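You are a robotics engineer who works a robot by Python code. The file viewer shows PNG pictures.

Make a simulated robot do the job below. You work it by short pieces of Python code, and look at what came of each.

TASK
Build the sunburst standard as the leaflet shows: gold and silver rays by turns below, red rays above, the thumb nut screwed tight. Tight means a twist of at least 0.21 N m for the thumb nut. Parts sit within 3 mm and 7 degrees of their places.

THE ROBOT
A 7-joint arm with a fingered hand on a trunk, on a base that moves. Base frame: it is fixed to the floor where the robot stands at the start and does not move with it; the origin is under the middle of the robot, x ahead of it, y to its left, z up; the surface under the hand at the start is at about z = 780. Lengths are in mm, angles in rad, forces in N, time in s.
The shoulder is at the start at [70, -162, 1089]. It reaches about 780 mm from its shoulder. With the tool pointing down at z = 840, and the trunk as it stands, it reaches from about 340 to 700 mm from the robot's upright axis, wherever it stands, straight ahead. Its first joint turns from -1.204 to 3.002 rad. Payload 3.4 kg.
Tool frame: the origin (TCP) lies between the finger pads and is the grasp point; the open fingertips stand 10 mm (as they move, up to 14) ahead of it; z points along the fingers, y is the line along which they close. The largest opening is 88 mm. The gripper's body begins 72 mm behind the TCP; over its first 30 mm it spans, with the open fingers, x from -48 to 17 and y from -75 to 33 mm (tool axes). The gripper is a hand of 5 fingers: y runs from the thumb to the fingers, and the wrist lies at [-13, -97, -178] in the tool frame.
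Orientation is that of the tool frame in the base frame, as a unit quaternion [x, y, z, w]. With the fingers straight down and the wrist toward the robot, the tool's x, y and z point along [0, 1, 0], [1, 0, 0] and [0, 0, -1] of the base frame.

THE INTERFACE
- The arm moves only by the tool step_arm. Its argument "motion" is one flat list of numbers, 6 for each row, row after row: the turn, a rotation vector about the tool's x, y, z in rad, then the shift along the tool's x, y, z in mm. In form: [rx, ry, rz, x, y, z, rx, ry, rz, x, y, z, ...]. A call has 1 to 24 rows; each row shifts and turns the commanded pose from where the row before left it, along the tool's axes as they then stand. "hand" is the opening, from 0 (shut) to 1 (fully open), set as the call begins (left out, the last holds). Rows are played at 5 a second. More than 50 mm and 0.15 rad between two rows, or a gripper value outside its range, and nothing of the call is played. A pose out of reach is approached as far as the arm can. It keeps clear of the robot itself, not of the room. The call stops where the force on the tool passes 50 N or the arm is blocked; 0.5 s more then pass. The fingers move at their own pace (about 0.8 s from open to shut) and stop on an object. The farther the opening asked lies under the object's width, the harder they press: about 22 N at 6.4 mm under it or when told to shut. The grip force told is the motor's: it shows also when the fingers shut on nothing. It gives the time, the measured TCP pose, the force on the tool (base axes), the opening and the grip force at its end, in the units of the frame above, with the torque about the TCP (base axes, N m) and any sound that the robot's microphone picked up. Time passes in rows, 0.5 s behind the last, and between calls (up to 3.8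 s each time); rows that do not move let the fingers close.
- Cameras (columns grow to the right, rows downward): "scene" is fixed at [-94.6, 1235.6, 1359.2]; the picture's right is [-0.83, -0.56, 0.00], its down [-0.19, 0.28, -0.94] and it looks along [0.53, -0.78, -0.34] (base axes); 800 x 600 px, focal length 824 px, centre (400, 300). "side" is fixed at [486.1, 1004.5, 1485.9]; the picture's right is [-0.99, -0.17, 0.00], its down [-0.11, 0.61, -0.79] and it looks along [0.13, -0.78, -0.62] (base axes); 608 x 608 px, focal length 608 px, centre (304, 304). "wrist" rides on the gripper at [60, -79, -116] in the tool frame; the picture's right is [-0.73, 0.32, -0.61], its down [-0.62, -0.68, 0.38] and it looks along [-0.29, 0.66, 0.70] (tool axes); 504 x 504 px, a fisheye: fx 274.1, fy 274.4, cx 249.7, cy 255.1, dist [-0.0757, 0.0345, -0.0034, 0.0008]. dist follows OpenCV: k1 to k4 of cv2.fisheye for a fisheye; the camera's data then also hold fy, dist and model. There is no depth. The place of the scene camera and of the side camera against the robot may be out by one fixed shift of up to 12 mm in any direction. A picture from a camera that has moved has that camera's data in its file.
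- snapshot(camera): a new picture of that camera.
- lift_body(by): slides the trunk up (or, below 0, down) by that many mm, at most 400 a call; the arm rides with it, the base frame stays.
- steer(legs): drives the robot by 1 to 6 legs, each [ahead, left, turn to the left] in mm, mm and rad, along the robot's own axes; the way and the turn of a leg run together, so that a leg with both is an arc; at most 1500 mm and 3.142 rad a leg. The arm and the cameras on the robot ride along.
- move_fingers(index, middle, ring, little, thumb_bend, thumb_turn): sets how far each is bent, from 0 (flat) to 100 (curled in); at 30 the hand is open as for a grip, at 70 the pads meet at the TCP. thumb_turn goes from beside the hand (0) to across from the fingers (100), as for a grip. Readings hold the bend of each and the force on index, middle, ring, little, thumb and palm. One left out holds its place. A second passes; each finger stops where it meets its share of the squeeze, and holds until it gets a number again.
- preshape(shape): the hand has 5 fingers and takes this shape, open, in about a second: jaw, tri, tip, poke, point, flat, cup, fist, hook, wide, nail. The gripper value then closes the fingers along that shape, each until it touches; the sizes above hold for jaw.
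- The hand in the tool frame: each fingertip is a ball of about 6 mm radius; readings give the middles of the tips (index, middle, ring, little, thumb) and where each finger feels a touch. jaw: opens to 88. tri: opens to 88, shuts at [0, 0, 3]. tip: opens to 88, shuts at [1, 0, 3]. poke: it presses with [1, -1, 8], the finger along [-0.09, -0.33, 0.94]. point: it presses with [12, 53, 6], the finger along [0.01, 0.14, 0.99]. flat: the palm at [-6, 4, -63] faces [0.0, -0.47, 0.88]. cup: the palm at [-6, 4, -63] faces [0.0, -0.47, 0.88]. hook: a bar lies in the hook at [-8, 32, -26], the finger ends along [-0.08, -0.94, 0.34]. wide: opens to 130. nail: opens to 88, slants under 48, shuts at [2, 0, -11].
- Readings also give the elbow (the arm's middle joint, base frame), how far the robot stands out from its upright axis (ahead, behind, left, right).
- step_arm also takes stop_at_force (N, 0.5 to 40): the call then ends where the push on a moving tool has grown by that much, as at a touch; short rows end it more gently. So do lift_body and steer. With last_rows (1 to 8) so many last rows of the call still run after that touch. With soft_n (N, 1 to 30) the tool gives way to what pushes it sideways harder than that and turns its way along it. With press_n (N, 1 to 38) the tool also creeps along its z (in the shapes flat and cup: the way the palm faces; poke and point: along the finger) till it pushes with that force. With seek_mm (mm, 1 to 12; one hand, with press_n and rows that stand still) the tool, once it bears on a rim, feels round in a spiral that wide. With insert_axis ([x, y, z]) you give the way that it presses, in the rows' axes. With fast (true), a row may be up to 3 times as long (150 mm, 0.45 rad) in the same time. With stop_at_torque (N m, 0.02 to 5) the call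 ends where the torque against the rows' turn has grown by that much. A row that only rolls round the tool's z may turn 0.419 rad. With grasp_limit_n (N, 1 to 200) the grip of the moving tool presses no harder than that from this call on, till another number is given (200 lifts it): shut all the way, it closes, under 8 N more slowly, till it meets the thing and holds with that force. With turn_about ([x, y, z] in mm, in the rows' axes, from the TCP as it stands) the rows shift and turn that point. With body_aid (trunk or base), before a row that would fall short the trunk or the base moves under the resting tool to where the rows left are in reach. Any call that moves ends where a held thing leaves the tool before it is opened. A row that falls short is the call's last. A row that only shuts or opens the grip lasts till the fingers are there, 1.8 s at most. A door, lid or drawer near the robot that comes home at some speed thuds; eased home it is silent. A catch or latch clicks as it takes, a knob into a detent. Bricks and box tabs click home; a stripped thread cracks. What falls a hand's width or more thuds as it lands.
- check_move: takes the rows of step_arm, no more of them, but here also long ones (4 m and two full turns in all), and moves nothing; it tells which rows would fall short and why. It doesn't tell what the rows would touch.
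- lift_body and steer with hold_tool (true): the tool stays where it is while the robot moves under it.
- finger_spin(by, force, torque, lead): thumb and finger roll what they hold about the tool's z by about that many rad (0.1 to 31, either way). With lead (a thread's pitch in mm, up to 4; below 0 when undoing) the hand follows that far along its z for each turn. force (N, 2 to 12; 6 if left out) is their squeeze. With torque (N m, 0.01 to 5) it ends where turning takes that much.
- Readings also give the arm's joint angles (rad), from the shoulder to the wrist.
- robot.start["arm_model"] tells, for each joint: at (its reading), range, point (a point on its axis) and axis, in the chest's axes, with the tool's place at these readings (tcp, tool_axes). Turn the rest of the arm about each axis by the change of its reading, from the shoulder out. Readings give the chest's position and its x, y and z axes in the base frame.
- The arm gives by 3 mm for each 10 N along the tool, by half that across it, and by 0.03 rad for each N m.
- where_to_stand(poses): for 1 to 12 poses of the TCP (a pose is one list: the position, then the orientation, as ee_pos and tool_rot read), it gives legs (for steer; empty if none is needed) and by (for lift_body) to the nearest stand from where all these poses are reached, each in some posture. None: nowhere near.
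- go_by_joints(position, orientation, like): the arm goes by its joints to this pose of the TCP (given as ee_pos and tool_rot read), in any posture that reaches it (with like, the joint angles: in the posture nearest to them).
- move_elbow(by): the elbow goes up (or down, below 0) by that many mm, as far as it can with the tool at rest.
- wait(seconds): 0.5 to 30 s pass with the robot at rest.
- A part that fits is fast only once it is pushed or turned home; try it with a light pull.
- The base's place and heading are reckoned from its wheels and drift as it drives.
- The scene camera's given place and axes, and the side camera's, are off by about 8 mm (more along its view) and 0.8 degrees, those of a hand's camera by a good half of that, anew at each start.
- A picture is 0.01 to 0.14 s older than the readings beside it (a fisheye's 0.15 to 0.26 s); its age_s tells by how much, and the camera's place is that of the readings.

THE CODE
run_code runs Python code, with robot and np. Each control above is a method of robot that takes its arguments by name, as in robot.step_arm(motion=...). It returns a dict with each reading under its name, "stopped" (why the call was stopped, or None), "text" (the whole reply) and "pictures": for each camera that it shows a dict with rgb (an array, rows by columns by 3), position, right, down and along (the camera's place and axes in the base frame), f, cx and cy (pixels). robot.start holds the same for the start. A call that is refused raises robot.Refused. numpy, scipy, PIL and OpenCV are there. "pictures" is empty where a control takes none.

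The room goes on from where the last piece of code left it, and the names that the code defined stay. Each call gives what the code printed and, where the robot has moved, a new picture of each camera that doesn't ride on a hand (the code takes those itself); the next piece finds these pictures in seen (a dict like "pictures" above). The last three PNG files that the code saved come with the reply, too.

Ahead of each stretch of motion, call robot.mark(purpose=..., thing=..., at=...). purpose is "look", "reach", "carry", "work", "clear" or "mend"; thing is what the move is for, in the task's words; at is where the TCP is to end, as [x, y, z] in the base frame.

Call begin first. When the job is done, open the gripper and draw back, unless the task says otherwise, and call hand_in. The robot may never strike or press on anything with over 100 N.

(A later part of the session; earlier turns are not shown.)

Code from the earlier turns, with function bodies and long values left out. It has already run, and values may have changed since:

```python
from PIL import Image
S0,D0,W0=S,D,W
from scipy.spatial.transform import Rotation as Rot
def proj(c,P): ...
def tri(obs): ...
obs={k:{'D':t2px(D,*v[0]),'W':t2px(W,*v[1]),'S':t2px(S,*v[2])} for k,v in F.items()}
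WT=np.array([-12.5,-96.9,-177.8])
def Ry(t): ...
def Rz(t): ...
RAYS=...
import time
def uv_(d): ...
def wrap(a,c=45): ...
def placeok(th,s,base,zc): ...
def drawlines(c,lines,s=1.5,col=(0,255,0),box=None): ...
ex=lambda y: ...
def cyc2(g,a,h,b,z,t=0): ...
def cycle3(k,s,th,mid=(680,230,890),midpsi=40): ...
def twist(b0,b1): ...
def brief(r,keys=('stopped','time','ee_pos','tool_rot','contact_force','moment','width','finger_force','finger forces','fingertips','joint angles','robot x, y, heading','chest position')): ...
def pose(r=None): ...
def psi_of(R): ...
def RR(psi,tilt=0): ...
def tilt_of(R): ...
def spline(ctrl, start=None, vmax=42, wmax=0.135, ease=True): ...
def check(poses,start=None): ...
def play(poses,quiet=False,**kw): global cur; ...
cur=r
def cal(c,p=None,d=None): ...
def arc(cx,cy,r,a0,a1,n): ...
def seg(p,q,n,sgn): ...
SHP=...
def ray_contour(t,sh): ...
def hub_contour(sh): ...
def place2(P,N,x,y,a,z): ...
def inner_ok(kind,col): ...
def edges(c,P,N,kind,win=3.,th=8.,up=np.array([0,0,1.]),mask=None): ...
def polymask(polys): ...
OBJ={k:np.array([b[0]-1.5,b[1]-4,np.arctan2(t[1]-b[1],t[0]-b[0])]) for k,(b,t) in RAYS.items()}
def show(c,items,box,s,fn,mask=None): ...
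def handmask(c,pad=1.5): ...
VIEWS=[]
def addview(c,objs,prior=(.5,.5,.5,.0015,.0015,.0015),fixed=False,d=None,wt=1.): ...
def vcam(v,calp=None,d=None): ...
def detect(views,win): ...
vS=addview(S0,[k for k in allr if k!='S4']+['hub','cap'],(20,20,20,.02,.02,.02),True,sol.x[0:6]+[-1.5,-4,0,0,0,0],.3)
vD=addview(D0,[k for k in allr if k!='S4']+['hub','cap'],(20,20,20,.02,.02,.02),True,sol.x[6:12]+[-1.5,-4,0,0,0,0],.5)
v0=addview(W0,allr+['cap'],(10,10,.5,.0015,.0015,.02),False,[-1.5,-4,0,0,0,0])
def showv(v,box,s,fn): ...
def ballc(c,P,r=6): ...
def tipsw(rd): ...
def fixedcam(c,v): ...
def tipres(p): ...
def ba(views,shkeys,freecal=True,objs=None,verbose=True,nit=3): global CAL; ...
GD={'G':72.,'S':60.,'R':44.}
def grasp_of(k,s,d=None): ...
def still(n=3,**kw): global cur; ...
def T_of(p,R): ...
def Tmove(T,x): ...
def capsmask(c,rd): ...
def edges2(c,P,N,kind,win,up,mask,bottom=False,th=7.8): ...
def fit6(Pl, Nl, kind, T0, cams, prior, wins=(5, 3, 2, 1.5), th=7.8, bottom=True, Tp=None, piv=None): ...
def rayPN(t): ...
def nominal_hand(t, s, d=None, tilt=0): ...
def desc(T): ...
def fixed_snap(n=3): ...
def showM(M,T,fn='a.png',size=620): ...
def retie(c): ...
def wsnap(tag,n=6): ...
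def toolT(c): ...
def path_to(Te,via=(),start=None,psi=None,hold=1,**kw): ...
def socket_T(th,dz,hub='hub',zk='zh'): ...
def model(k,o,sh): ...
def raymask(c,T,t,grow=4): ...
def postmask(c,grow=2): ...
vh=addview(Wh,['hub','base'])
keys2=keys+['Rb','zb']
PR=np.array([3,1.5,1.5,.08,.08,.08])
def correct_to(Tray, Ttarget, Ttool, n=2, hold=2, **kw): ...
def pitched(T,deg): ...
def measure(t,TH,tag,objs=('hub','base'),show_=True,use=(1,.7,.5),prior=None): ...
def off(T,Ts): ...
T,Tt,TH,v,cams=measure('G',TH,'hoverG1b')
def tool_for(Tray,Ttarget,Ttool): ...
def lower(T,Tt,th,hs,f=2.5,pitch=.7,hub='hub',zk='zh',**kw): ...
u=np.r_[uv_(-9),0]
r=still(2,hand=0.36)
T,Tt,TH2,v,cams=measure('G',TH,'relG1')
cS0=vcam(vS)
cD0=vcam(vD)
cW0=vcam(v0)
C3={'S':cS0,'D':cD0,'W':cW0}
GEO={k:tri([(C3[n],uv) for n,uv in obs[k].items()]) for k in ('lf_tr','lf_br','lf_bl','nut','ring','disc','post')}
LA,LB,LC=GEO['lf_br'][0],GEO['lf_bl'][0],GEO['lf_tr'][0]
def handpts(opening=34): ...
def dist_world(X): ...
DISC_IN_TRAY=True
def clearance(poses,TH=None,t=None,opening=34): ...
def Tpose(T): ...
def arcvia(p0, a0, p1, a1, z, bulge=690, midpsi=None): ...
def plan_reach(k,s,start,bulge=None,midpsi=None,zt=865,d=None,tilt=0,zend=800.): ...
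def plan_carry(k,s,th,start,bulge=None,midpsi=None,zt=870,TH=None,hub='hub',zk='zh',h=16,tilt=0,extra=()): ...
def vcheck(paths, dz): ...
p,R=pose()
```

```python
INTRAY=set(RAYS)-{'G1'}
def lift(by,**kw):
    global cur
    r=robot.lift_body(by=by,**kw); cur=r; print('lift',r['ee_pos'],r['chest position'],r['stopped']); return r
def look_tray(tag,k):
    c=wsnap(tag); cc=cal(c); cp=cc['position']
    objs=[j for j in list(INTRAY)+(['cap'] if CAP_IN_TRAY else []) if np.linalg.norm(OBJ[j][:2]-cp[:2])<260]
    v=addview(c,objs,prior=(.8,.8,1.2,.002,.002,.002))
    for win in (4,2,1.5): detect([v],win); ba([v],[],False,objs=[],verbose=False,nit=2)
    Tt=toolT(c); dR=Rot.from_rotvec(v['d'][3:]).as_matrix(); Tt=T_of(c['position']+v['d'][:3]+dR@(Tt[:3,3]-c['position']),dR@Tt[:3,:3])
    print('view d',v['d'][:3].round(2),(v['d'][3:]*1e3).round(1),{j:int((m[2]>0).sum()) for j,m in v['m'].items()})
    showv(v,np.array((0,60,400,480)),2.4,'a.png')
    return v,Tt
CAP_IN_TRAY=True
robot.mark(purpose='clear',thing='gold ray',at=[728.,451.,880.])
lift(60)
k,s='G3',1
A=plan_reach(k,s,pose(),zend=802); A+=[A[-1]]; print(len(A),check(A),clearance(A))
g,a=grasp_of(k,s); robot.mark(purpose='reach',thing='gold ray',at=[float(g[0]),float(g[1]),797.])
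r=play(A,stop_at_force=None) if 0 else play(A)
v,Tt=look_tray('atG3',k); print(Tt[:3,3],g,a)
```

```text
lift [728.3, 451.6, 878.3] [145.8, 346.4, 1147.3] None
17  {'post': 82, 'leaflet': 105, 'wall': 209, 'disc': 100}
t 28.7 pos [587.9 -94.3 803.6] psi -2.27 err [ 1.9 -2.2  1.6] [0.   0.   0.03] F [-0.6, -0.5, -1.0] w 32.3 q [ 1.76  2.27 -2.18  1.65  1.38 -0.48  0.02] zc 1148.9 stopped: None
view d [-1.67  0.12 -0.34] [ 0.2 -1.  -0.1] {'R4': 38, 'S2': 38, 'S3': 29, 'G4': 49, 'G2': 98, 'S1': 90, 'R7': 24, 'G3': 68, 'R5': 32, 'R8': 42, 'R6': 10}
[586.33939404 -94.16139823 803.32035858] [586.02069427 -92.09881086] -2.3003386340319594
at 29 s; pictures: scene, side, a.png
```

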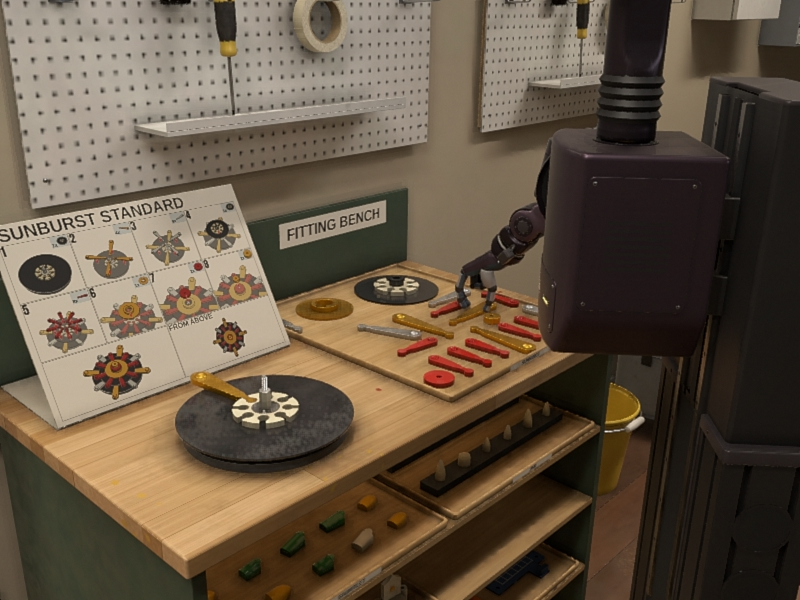

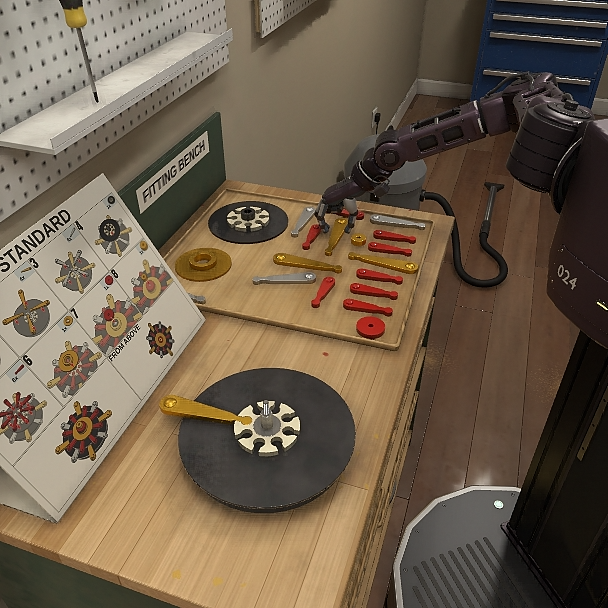

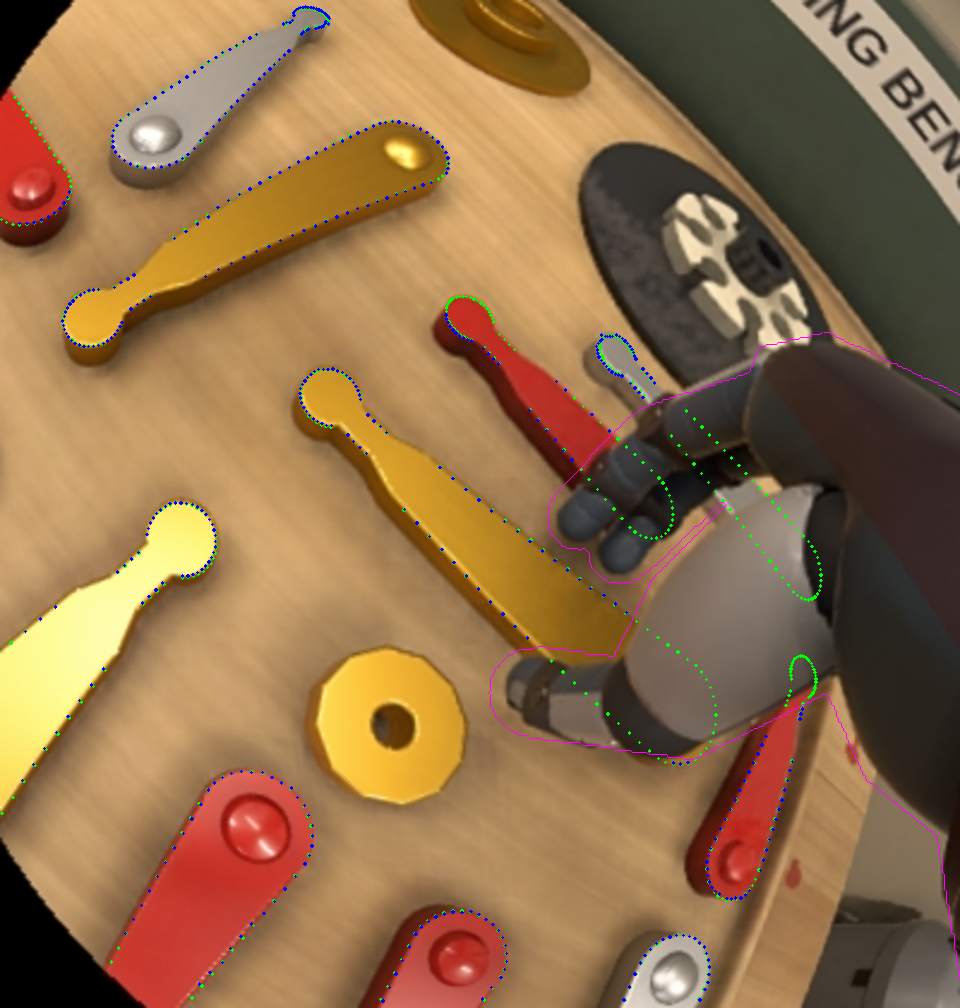

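```python
def grip(k,s,Tt,d=None,press=2.5,force=10,ztouch=796.7,tilt=0):
    g,a=grasp_of(k,s,d); p,R=pose(); dl=np.r_[g,ztouch+0.6]-Tt[:3,3]; Rn=RR(a,tilt)@Tt[:3,:3].T@R
    P=[(p+dl*[1,1,.6],Rn),(p+dl,Rn)]
    r=play(P,quiet=True)
    r=still(2,press_n=press)
    r=still(4,hand=0,press_n=press,grasp_limit_n=force)
    return r
r=grip(k,s,Tt)
assert 12<r['width']<24 and r['finger forces'][4]>6
INTRAY.discard(k)
B=plan_carry(k,s,261,pose(),bulge=690,midpsi=30,h=17); c_=check(B); print(len(B),c_,clearance(B,nominal_hand('G',s),'G'))
if not c_:
    robot.mark(purpose='carry',thing='gold ray',at=[float(B[-1][0][0]),float(B[-1][0][1]),819.])
    r=play(B); print(r['finger forces'],r.get('touch'))
    T,Tt,TH,v,cams=measure('G',nominal_hand('G',s),'hoverG3'); print(off(T,socket_T(261,0)))
```

```text
t 30.1 [587.1, -91.6, 796.5] F [-0.9, -0.1, -0.3] M [0.0, -0.03, 0.01] w 32.3 grip 0.1 [0.1, 0.5, 0.0, 0.0, 0.2, 0.1] tips [[7.9, 22.2, 3.1], [-6.8, 22.0, 3.0], [0.1, -22.1, 2.3]] touch [None, [-10.3, 20.8, 9.7], None, None, None] None {'mean force': [0.22, -0.4, 0.12]}
t 31.7 [587.1, -91.2, 796.4] F [-1.2, 0.1, 1.3] M [0.05, 0.01, 0.02] w 17.7 grip 9.6 [4.9, 4.6, 0.0, 0.1, 9.9, 0.1] tips [[6.6, 12.7, 2.8], [-6.6, 12.6, 3.9], [0.2, -18.3, 2.3]] touch [[6.5, 10.4, 3.3], [-7.7, 9.0, 2.8], None, None, [0.1, -14.3, 2.4]] None {'mean force': [-0.48, 0.16, 2.94]}
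18  {'post': 15, 'leaflet': 114, 'wall': 225, 'disc': 99}
t 36.4 pos [609.4 364.  835.6] psi -3.97 err [-0.3  0.7 -1.3] [-0.07  0.25  0.18] F [0.7, -0.7, -0.2] w 17.7 q [ 1.72  0.87 -2.34  2.3   0.61 -1.42  2.29] zc 1147.7 stopped: None
[4.1, 4.9, 0.0, 0.0, 8.9, 0.0] [[6.3, 9.6, 3.8], [-7.2, 10.5, 2.9], None, None, [-0.6, -13.0, 2.7]]
view d [ 0.14 -0.56  0.14] [-0.8 -1.3 -0.4] {'hub': 168, 'base': 55}
ray pos [616.73 433.88 835.58] yaw -97.56 pitch(ball down+) -0.13 roll 0.35 [0.13 0.17 0.25] [(60, 0.26), (23, 0.54), (58, 0.14), (10, 0.21), (72, 0.15), (39, 0.17)]
offset along 1.23 across -4.26 height 18.38 yaw 1.59
at 36 s; pictures: scene, side, a.png
```

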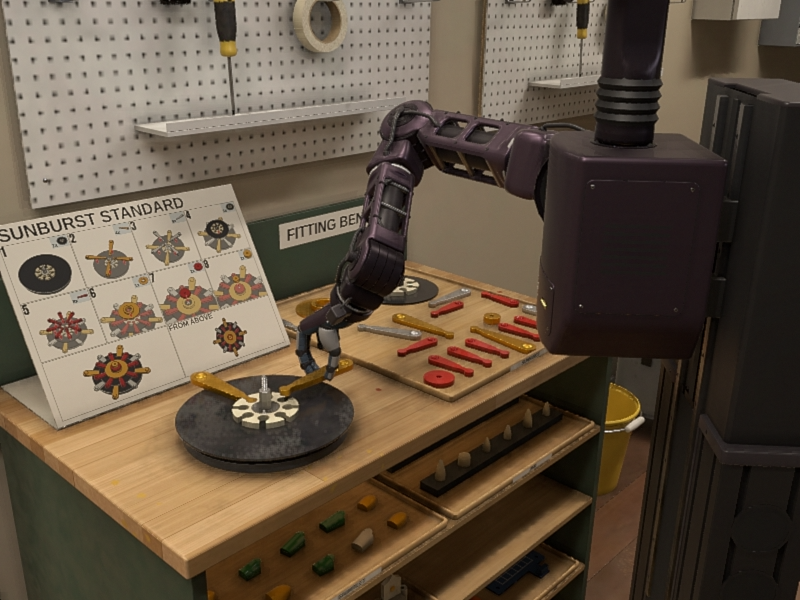

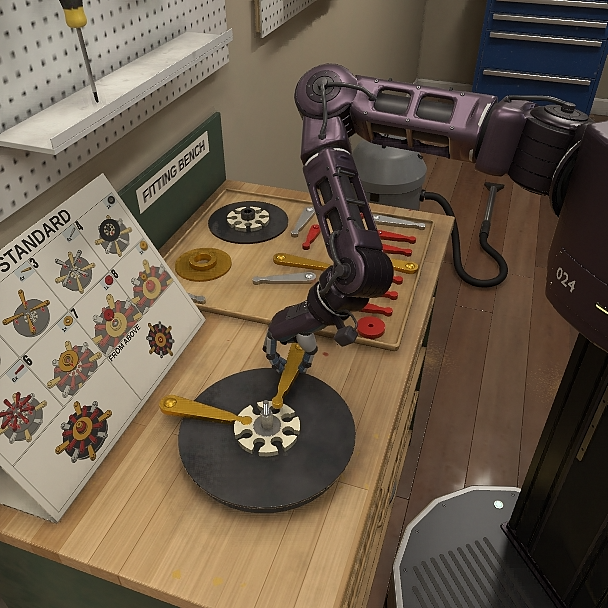

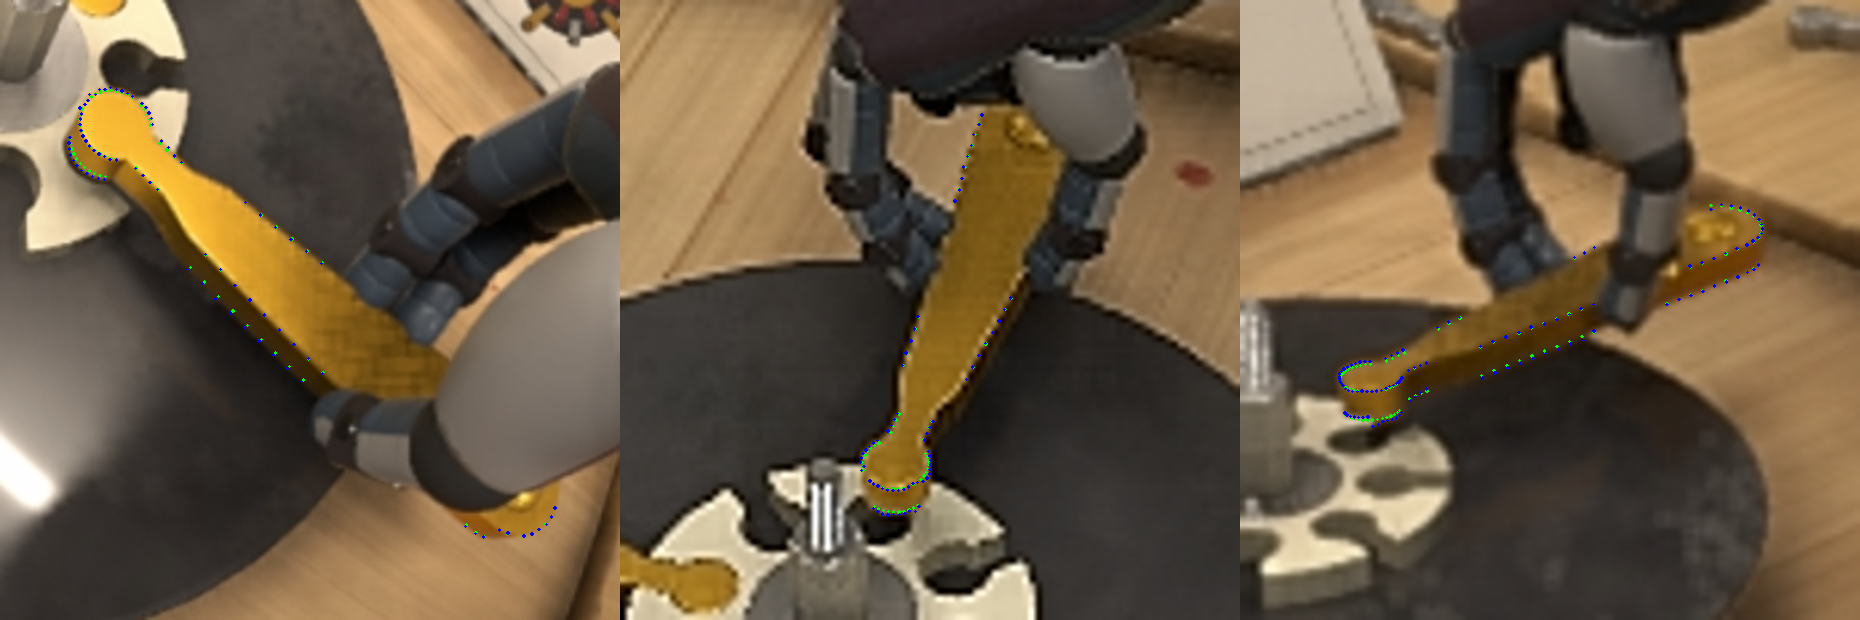

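```python
def refit(verbose=True,n=1):
    for i in range(n): detect([v for v in VIEWS if v.get('fresh',True)],1.5); ba(VIEWS,keys2,verbose=verbose and i==n-1,nit=2)
    print('hub',OBJ['hub'].round(3))
t0=time.time(); refit(); print(time.time()-t0)
VIEWS.pop()
T,Tt,TH,v,cams=measure('G',TH,'hoverG3'); print(off(T,socket_T(261,0)))
def align(T,Tt,th,h=9.3,pitch=.7,hub='hub',zk='zh',n=3):
    p,R=pose(); pe,Re=tool_for(T,pitched(socket_T(th,h,hub,zk),pitch),Tt); w=Rot.from_matrix(R.T@Re).as_rotvec()
    P=[(p+(pe-p)*[a,a,b],R@Rot.from_rotvec(w*a).as_matrix()) for a,b in ((.6,.35),(1,.75),(1,1))]
    P+=[P[-1]]*2; c_=check(P)
    if c_: print('SHORT',c_); return None
    return play(P)
r=align(T,Tt,261)
T,Tt,TH,v,cams=measure('G',TH,'hoverG3b'); print(off(T,socket_T(261,0)))
```

```text
CAL [ 2.09 -1.92 -2.3 ] [ 4.4 -2.9 -2.8] sd [0.57 0.45 0.7 ] [0.9 0.8 1. ]
{'rb': 7.56, 'wn': 3.98, 'w26': 7.32, 'LG': 118.44, 'rG': 15.55, 'LS': 100.37, 'rS': 13.35, 'LR': 72.02, 'rR': 11.51, 'Rs': 31.04, 'rs': 8.13, 'ws': 4.67, 'Ro': 46.15, 'zt': 794.95, 'zh': 816.99, 'Rcap': 24.88, 'zcap': 795.04, 'Rb': 123.18, 'zb': 808.22}
   touchG1 med 0.16 [ 0.3  0.8 -0.5] [-0.1  0.1  0.4]
   gripG1 med 0.15 [ 0.4  0.6 -0.6] [-0.6 -0.4  0.5]
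   hoverG1 med 0.13 [ 0.1 -0.4  0.5] [-0.9  0.1 -0.2]
   hoverG1b med 0.16 [-1.3 -0.  -0.1] [-1.7  1.   0.3]
   downG1 med 0.16 [0.8 0.3 0.5] [ 1.3 -0.5 -0.3]
   relG1 med 0.13 [-0.7 -0.6 -0.7] [-1.4  0.4  1. ]
   atG3 med 0.21 [-1.2  0.2 -0.3] [0.2 0.3 0.4]
   hoverG3 med 0.15 [ 0.4 -0.3  0.3] [-0.4 -1.1 -0.1]
hub [626.533 465.459  -0.16 ]
3.6122279167175293
view d [ 0.7  -0.1  -0.29] [-0.5 -1.2 -0.1] {'hub': 168, 'base': 54}
ray pos [617.02 434.68 835.71] yaw -97.46 pitch(ball down+) -0.31 roll 0.01 [0.12 0.18 0.24] [(61, 0.25), (23, 0.49), (59, 0.15), (10, 0.16), (70, 0.15), (39, 0.19)]
offset along 0.86 across -4.48 height 18.73 yaw 1.72
t 37.9 pos [611.4 365.1 827.1] psi -5.68 err [-0.4  0.7 -0.3] [0.19 0.03 0.02] F [-0.2, 0.8, -1.1] w 16.2 q [ 1.7   0.82 -2.37  2.26  0.62 -1.41  2.34] zc 1150.6 stopped: None
view d [ 0.71 -0.65 -0.3 ] [-0.4 -1.3 -0.5] {'hub': 176, 'base': 58}
ray pos [621.82 434.46 824.72] yaw -99.30 pitch(ball down+) 1.03 roll -0.18 [0.14 0.26 0.39] [(61, 0.15), (26, 0.41), (30, 0.39), (9, 0.35), (52, 0.31), (37, 0.1)]
offset along 0.31 across 0.29 height 7.73 yaw -0.12
at 38 s; pictures: scene, side, a.png
```

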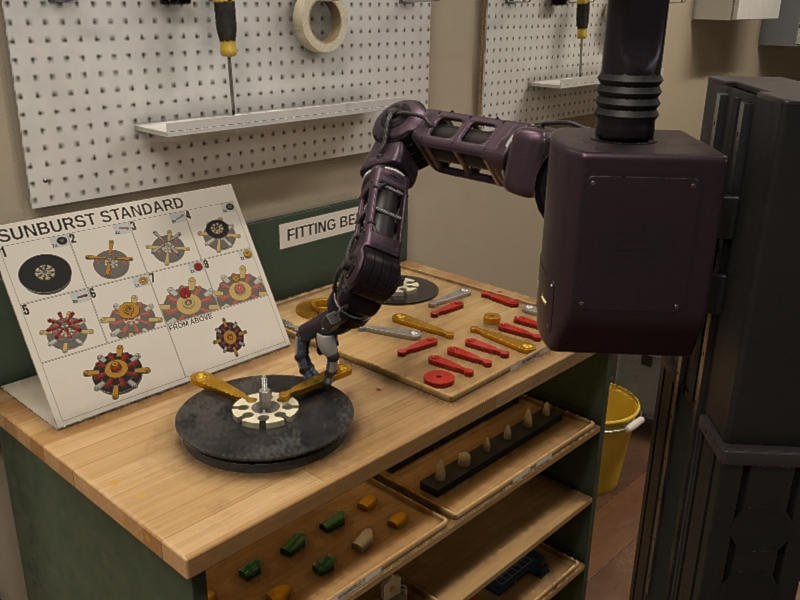

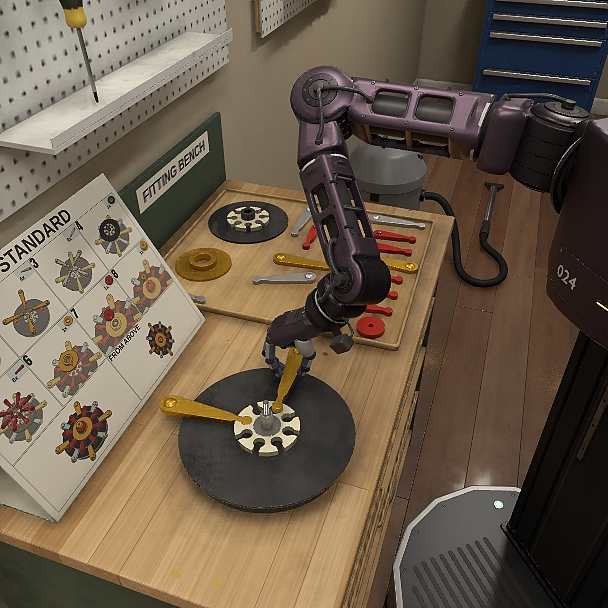

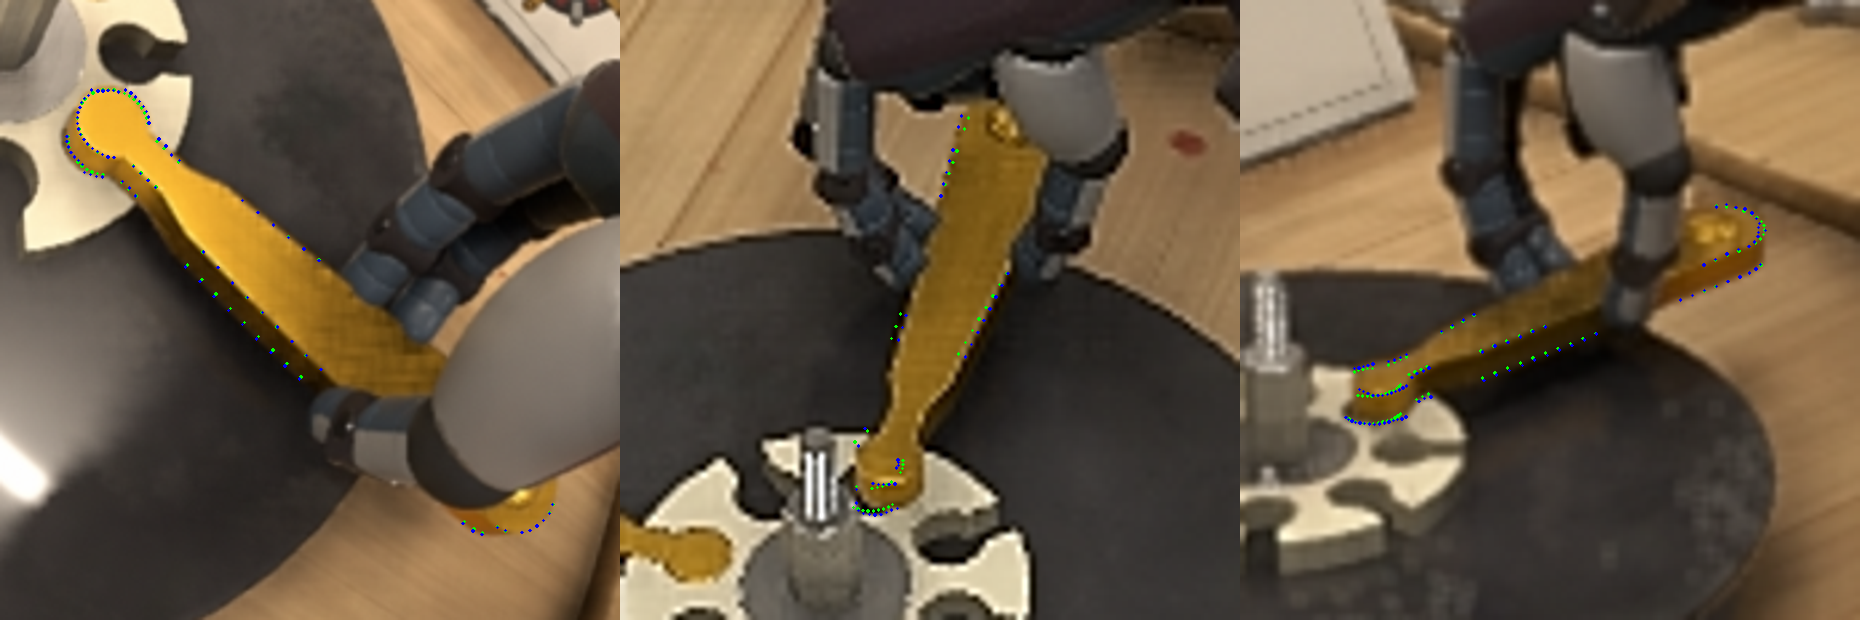

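```python
def vtool(v):
    c=v['c']; Tt=toolT(c); dR=Rot.from_rotvec(v['d'][3:]).as_matrix(); return T_of(c['position']+v['d'][:3]+dR@(Tt[:3,3]-c['position']),dR@Tt[:3,:3])
THa=np.linalg.inv(vtool(VIEWS[-2]))@T_of([617.02,434.68,835.71],Rz(np.radians(-97.46))@Ry(np.radians(.31)))
print(THa.round(3)); Ts=socket_T(261,0); Pl,Nl=rayPN('G')
print('prev',off(Tt@THa,Ts))
for nm,cs in (('all',cams),('wrist',cams[:1]),('fixed',cams[1:]),('w+side',cams[:2]),('w+scene',cams[::2])):
    T2,sd,info,M=fit6(Pl,Nl,'G',Tt@THa,cs,PR,wins=(3,2,1.5),bottom=False,piv=[72,0,0]); print(nm,off(T2,Ts),desc(T2)[-36:],sd[:3].round(2),info)
    if nm=='all': showM(M,T2)
```

```text
[[-0.998 -0.061 -0.007 71.144]
 [-0.061  0.998 -0.003  1.872]
 [ 0.007 -0.002 -1.    -0.392]
 [ 0.     0.     0.     1.   ]]
prev offset along -0.09 across -0.46 height 9.19 yaw 0.00
all offset along 0.24 across 0.19 height 8.35 yaw -0.02 .21 pitch(ball down+) 0.95 roll 2.88 [0.15 0.28 0.46] [(62, 0.18), (29, 0.28), (51, 0.31)]
wrist offset along 0.76 across -2.54 height 12.63 yaw 1.25 3 pitch(ball down+) -1.46 roll -0.52 [0.2  0.89 1.35] [(63, 0.16)]
fixed offset along 0.41 across -3.96 height 10.22 yaw 2.66 52 pitch(ball down+) -0.02 roll 3.50 [0.48 0.33 0.42] [(60, 0.08), (61, 0.17)]
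w+side offset along 0.59 across -1.89 height 11.61 yaw 0.96 22 pitch(ball down+) -0.86 roll 0.44 [0.13 0.31 0.48] [(62, 0.15), (37, 0.29)]
w+scene offset along 0.24 across 0.18 height 8.37 yaw -0.04 .23 pitch(ball down+) 0.92 roll 2.57 [0.16 0.31 0.5 ] [(62, 0.19), (51, 0.33)]
at 38 s; pictures: a.png
```

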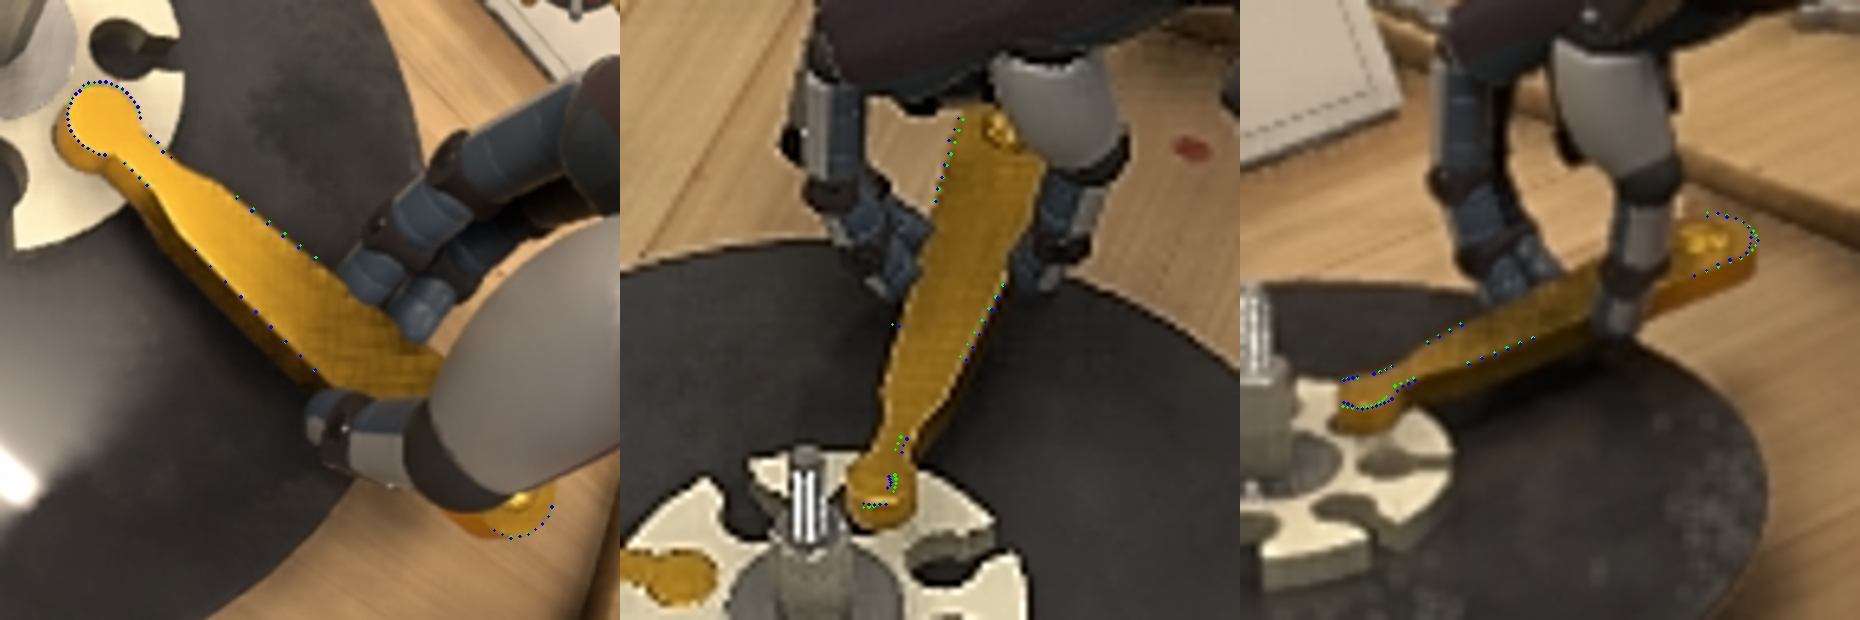

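```python
def X_(T,Q): return Q@T[:3,:3].T+T[:3,3]
def overlay(cs,T,t,ctr,half=45,size=640,fn='a.png',hub='hub'):
    I=Image.new('RGB',(size*len(cs),size)); Pl=rayPN(t)[0]
    for i,c in enumerate(cs):
        u=proj(c,ctr); h=int(half*c['f']/np.linalg.norm(ctr-c['position'])); cx,cy=u.astype(int)
        it=[(proj(c,model(hub,OBJ[hub],SHP)[0]),(255,0,0)),(proj(c,X_(T,Pl)),(0,255,0)),(proj(c,X_(T,Pl[:30]-[0,0,8])),(0,255,255))]
        I.paste(show(c,it,np.array([cx-h,cy-h,cx+h,cy+h]),size/(2*h),None),(i*size,0))
    I.save(fn)
overlay([c[0] for c in cams],Tt@THa,'G',Ts[:3,3])
Dn,Sn=fixed_snap(); print(Dn['age_s'],Sn['age_s'],Dn['position'],D0['position'])
overlay([vcam(v),fixedcam(Dn,vD),fixedcam(Sn,vS)],Tt@THa,'G',Ts[:3,3]+[0,-40,0],110,fn='b.png')
```

```text
0.055 0.109 [ 486.1 1004.4 1485.9] [ 486.1 1004.5 1485.9]
at 38 s; pictures: a.png, b.png
```

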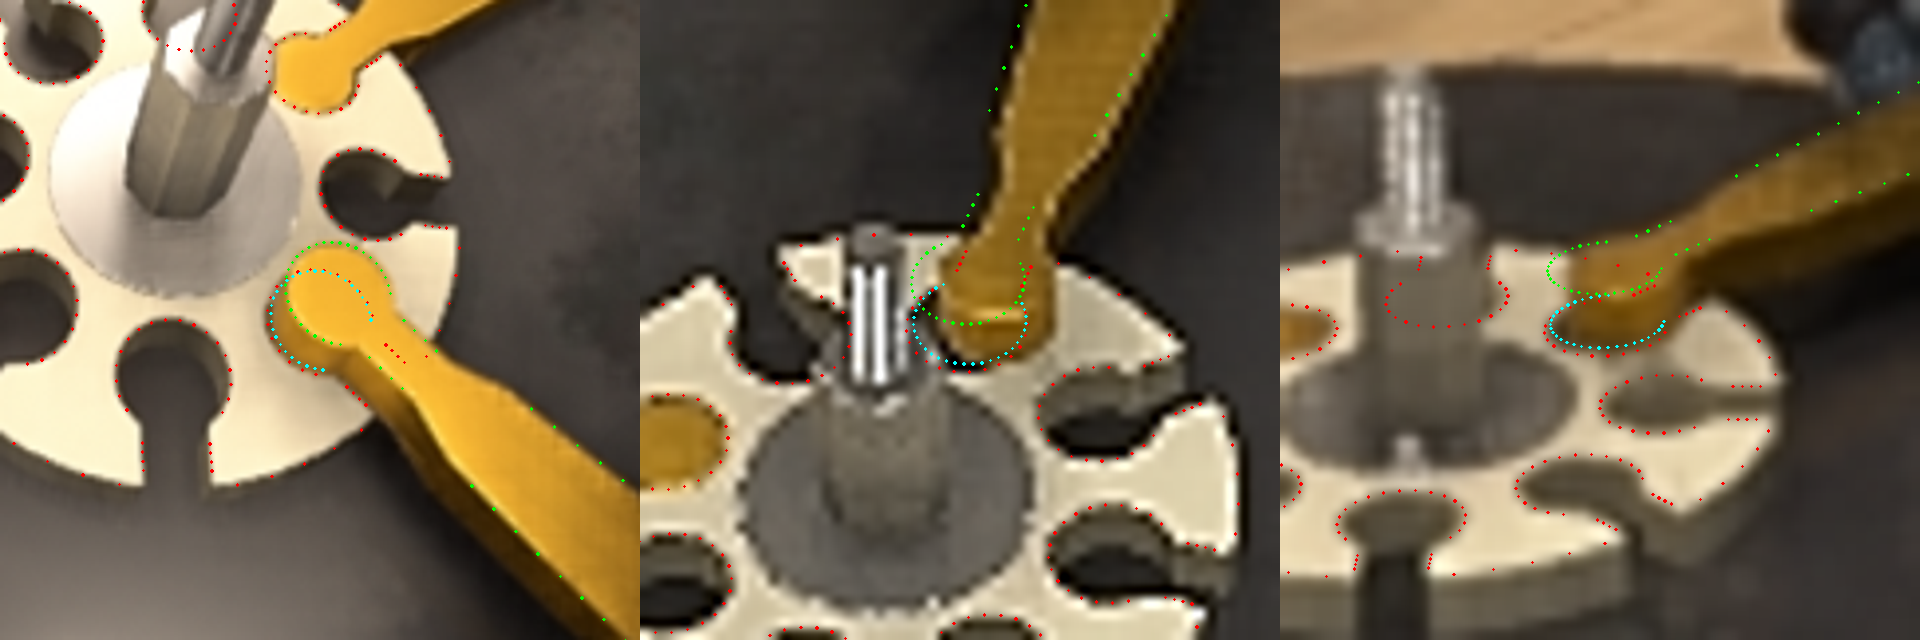

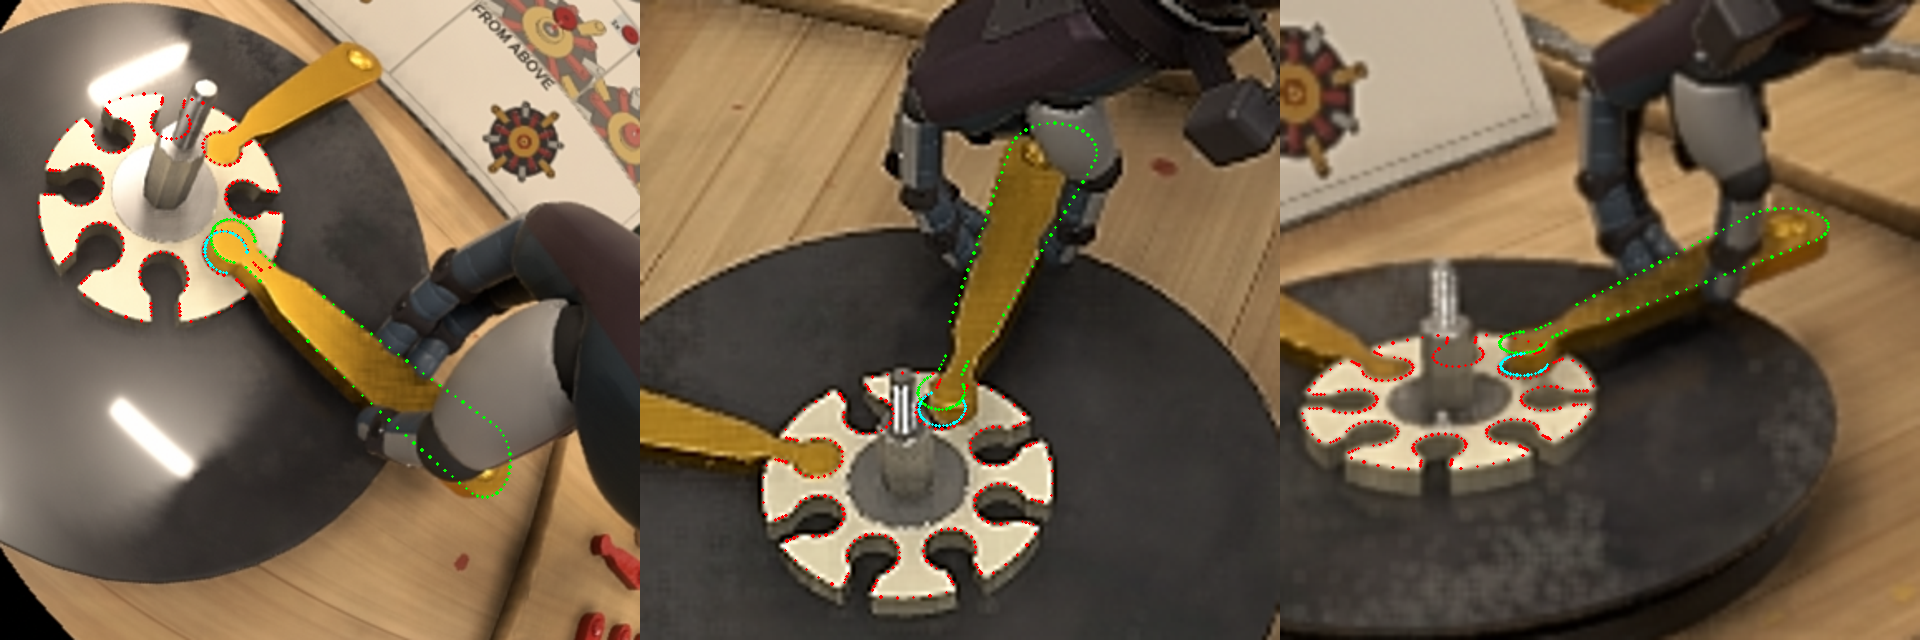

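```python
def wait(s=.5):
    global cur
    r=robot.wait(seconds=s); cur=r; print('t %.1f'%r['time'],r['ee_pos'],'w',r['width'],r['finger forces'],[r['fingertips'][i] for i in (0,1,4)],r.get('touch'),r.get('mean force')); return r
print(cur['finger forces'],[cur['fingertips'][i] for i in (0,1,4)],cur['bend'])
wait(.5); print(cur['bend'])
def measure(t,TH,tag,objs=('hub','base'),use=(1,.7,.5),prior=None,Ts=None,detail=True,wins=(6,4,2,1.5),hubk='hub'):
    c=wsnap(tag); v=addview(c,objs,prior=(.8,.8,.8,.002,.002,.002)); hm=v['mask'].copy(); v['mask']=hm|raymask(cal(c),toolT(c)@TH,t,7)|postmask(cal(c))
    for win in (4,2,1.5): detect([v],win); ba([v],[],False,objs=[],verbose=False,nit=2)
    Dn,Sn=fixed_snap(); cD=fixedcam(Dn,vD); cS=fixedcam(Sn,vS); Pl,Nl=rayPN(t); Tt=vtool(v)
    cams=[(vcam(v),hm,use[0]),(cD,capsmask(cD,cur),use[1]),(cS,capsmask(cS,cur),use[2])]; v['cams']=cams; pr=PR if prior is None else prior
    print('view d',v['d'][:3].round(2),(v['d'][3:]*1e3).round(1),{k:int((m[2]>0).sum()) for k,m in v['m'].items()})
    T0=Tt@TH; rep=lambda n,T,sd,info:print('  %-6s'%n,off(T,Ts) if Ts is not None else '',desc(T).split('yaw')[1][7:],sd[:3].round(2),info)
    Tw,sd,info,M=fit6(Pl,Nl,t,T0,cams[:1],pr*[1,1,.3,.5,.5,1],wins=wins,bottom=False,piv=[GD[t],0,0]); rep('wrist',Tw,sd,info)
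    Tf,sd,info,M=fit6(Pl,Nl,t,Tw,cams[1:],pr,wins=(4,3,2,1.5),bottom=False,piv=[GD[t],0,0],Tp=T0); rep('fixed',Tf,sd,info)
    T,sd,info,M=fit6(Pl,Nl,t,Tf,[x for x in cams if x[2]>0],pr,wins=(3,2,1.5),bottom=False,piv=[GD[t],0,0],Tp=T0); rep('all',T,sd,info)
    overlay([x[0] for x in cams],T,t,X_(T,np.array([22.,0,-4])),55,hub=hubk)
    THn=np.linalg.inv(Tt)@T; print('  in hand: ball',THn[:3,3].round(1),'grasp pt',X_(THn,np.array([GD[t],0,0])).round(1))
    return T,Tt,THn,v,cams
T,Tt,TH,v,cams=measure('G',THa,'hoverG3c',Ts=Ts)
```

```text
[4.4, 4.7, 0.0, 0.0, 9.0, 0.0] [[6.7, 12.2, 3.7], [-8.0, 13.7, 4.1], [-2.2, -16.8, 1.9]] [64.0, 63.0, 100.0, 100.0, 60.0, 100.0]
t 38.4 [611.4, 365.1, 827.1] w 16.1 [4.4, 4.7, 0.0, 0.1, 8.9, 0.1] [[8.1, 11.7, 5.0], [-8.0, 13.7, 4.1], [-2.2, -16.8, 1.9]] [[7.0, 9.2, 3.1], [-7.2, 11.0, 3.5], None, None, [-1.9, -13.1, 1.9]] [0.15, -0.08, -0.12]
[64.0, 62.0, 100.0, 100.0, 60.0, 100.0]
view d [ 0.68 -0.74 -0.39] [-0.2 -1.4 -0.3] {'hub': 176, 'base': 59}
  wrist  offset along 1.45 across -7.08 height 12.16 yaw 5.35  pitch(ball down+) -1.78 roll -0.94 [0.16 0.67 1.06] [(58, 0.22)]
  fixed  offset along 1.54 across -5.97 height 10.07 yaw 4.54  pitch(ball down+) -0.43 roll 1.85 [0.5  0.35 0.43] [(58, 0.11), (61, 0.17)]
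  all    offset along 1.21 across -6.00 height 10.36 yaw 4.79  pitch(ball down+) -0.69 roll 1.07 [0.13 0.19 0.3 ] [(58, 0.28), (58, 0.13), (60, 0.24)]
  in hand: ball [70.2 -3.7 -1.6] grasp pt [-1.7 -2.1  0.4]
at 38 s; pictures: scene, side, a.png
```

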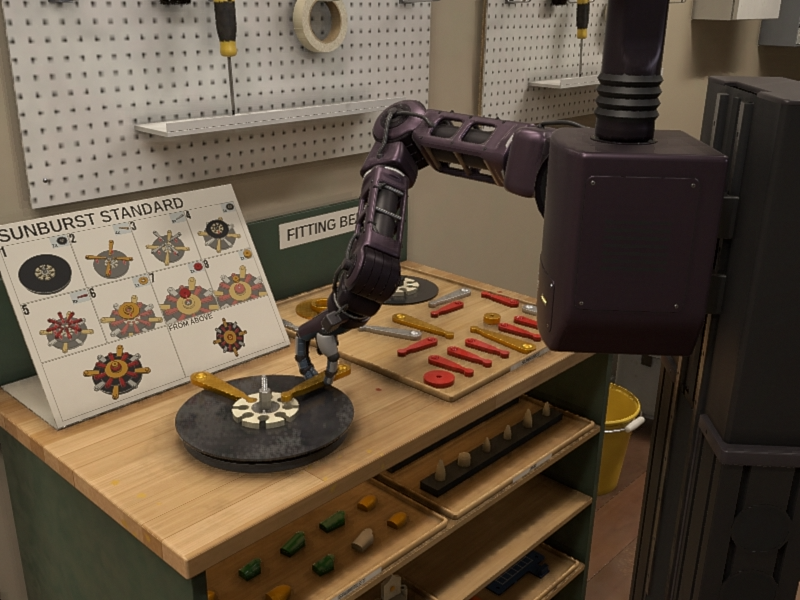

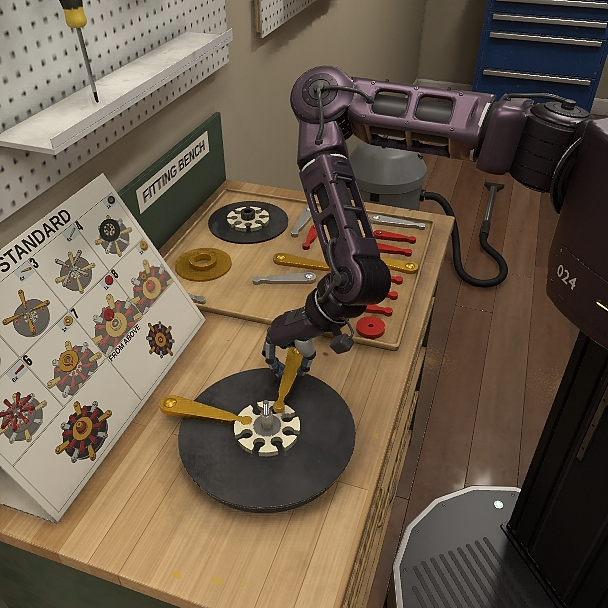

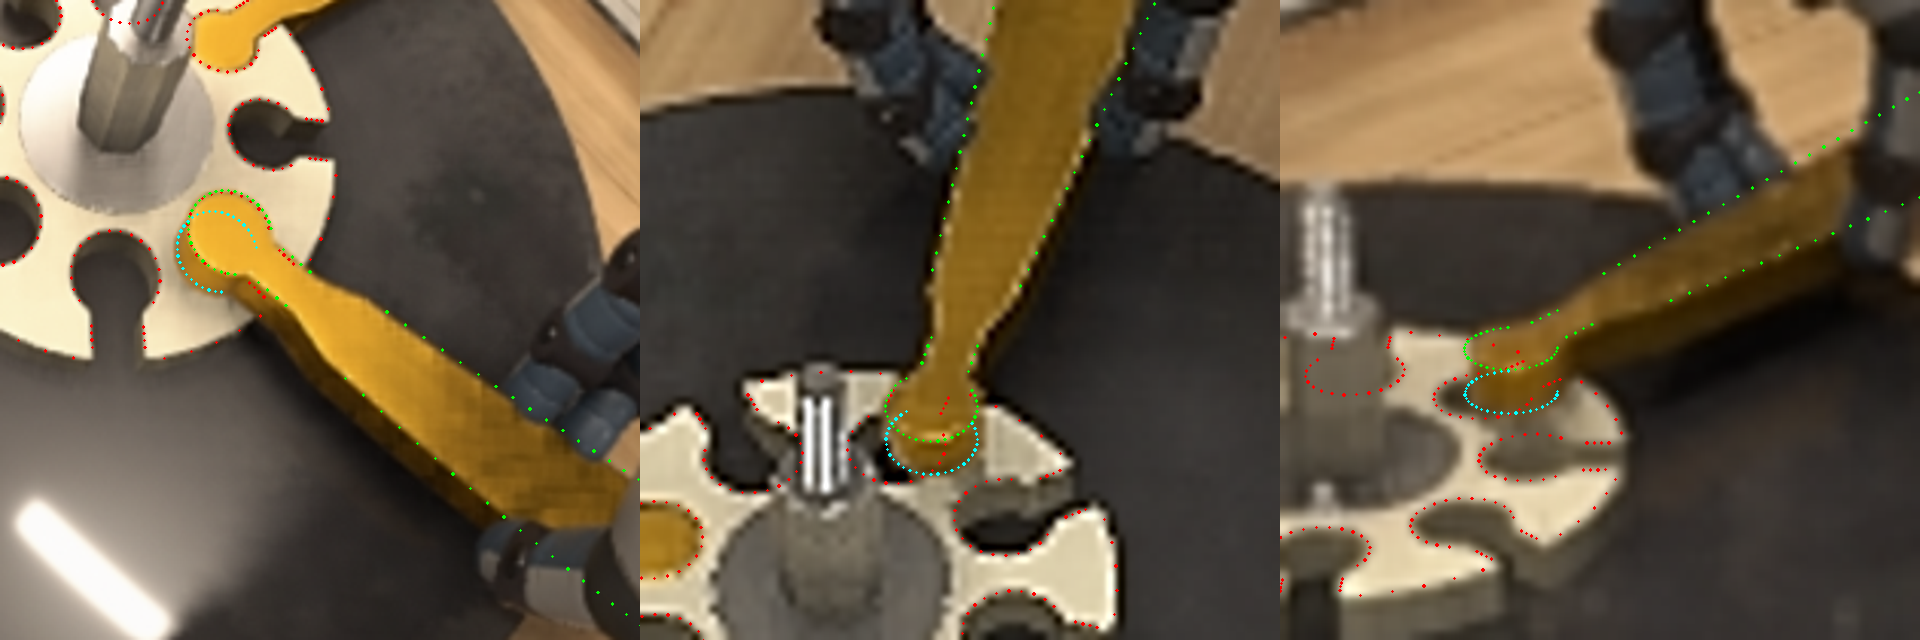

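```python
wait(.5); print(cur['bend'],cur['finger_force'])
T,Tt,TH,v,cams=measure('G',TH,'hoverG3d',Ts=Ts)
```

```text
t 38.9 [611.4, 365.0, 827.1] w 16.0 [4.6, 4.7, 0.0, 0.1, 9.1, 0.1] [[8.1, 11.7, 5.0], [-7.8, 12.7, 4.3], [-0.6, -17.2, 2.0]] [[7.6, 9.0, 3.5], [-6.8, 9.8, 4.0], None, None, [-2.1, -13.4, 1.9]] [0.28, -0.22, -0.07]
[64.0, 63.0, 100.0, 100.0, 60.0, 100.0] 10.0
view d [ 0.7  -0.68 -0.37] [-0.2 -1.4 -0.4] {'hub': 182, 'base': 58}
  wrist  offset along 1.05 across -4.74 height 11.76 yaw 3.39  pitch(ball down+) -1.51 roll -0.50 [0.17 0.65 1.02] [(60, 0.19)]
  fixed  offset along 0.87 across -3.86 height 9.94 yaw 2.67  pitch(ball down+) -0.20 roll 2.64 [0.5  0.35 0.42] [(59, 0.08), (64, 0.15)]
  all    offset along 0.96 across -3.63 height 9.94 yaw 2.83  pitch(ball down+) -0.55 roll 1.11 [0.11 0.19 0.29] [(60, 0.23), (58, 0.11), (64, 0.2)]
  in hand: ball [70.4 -1.4 -1.2] grasp pt [-1.6 -2.2  0.6]
at 39 s; pictures: scene, side, a.png
```

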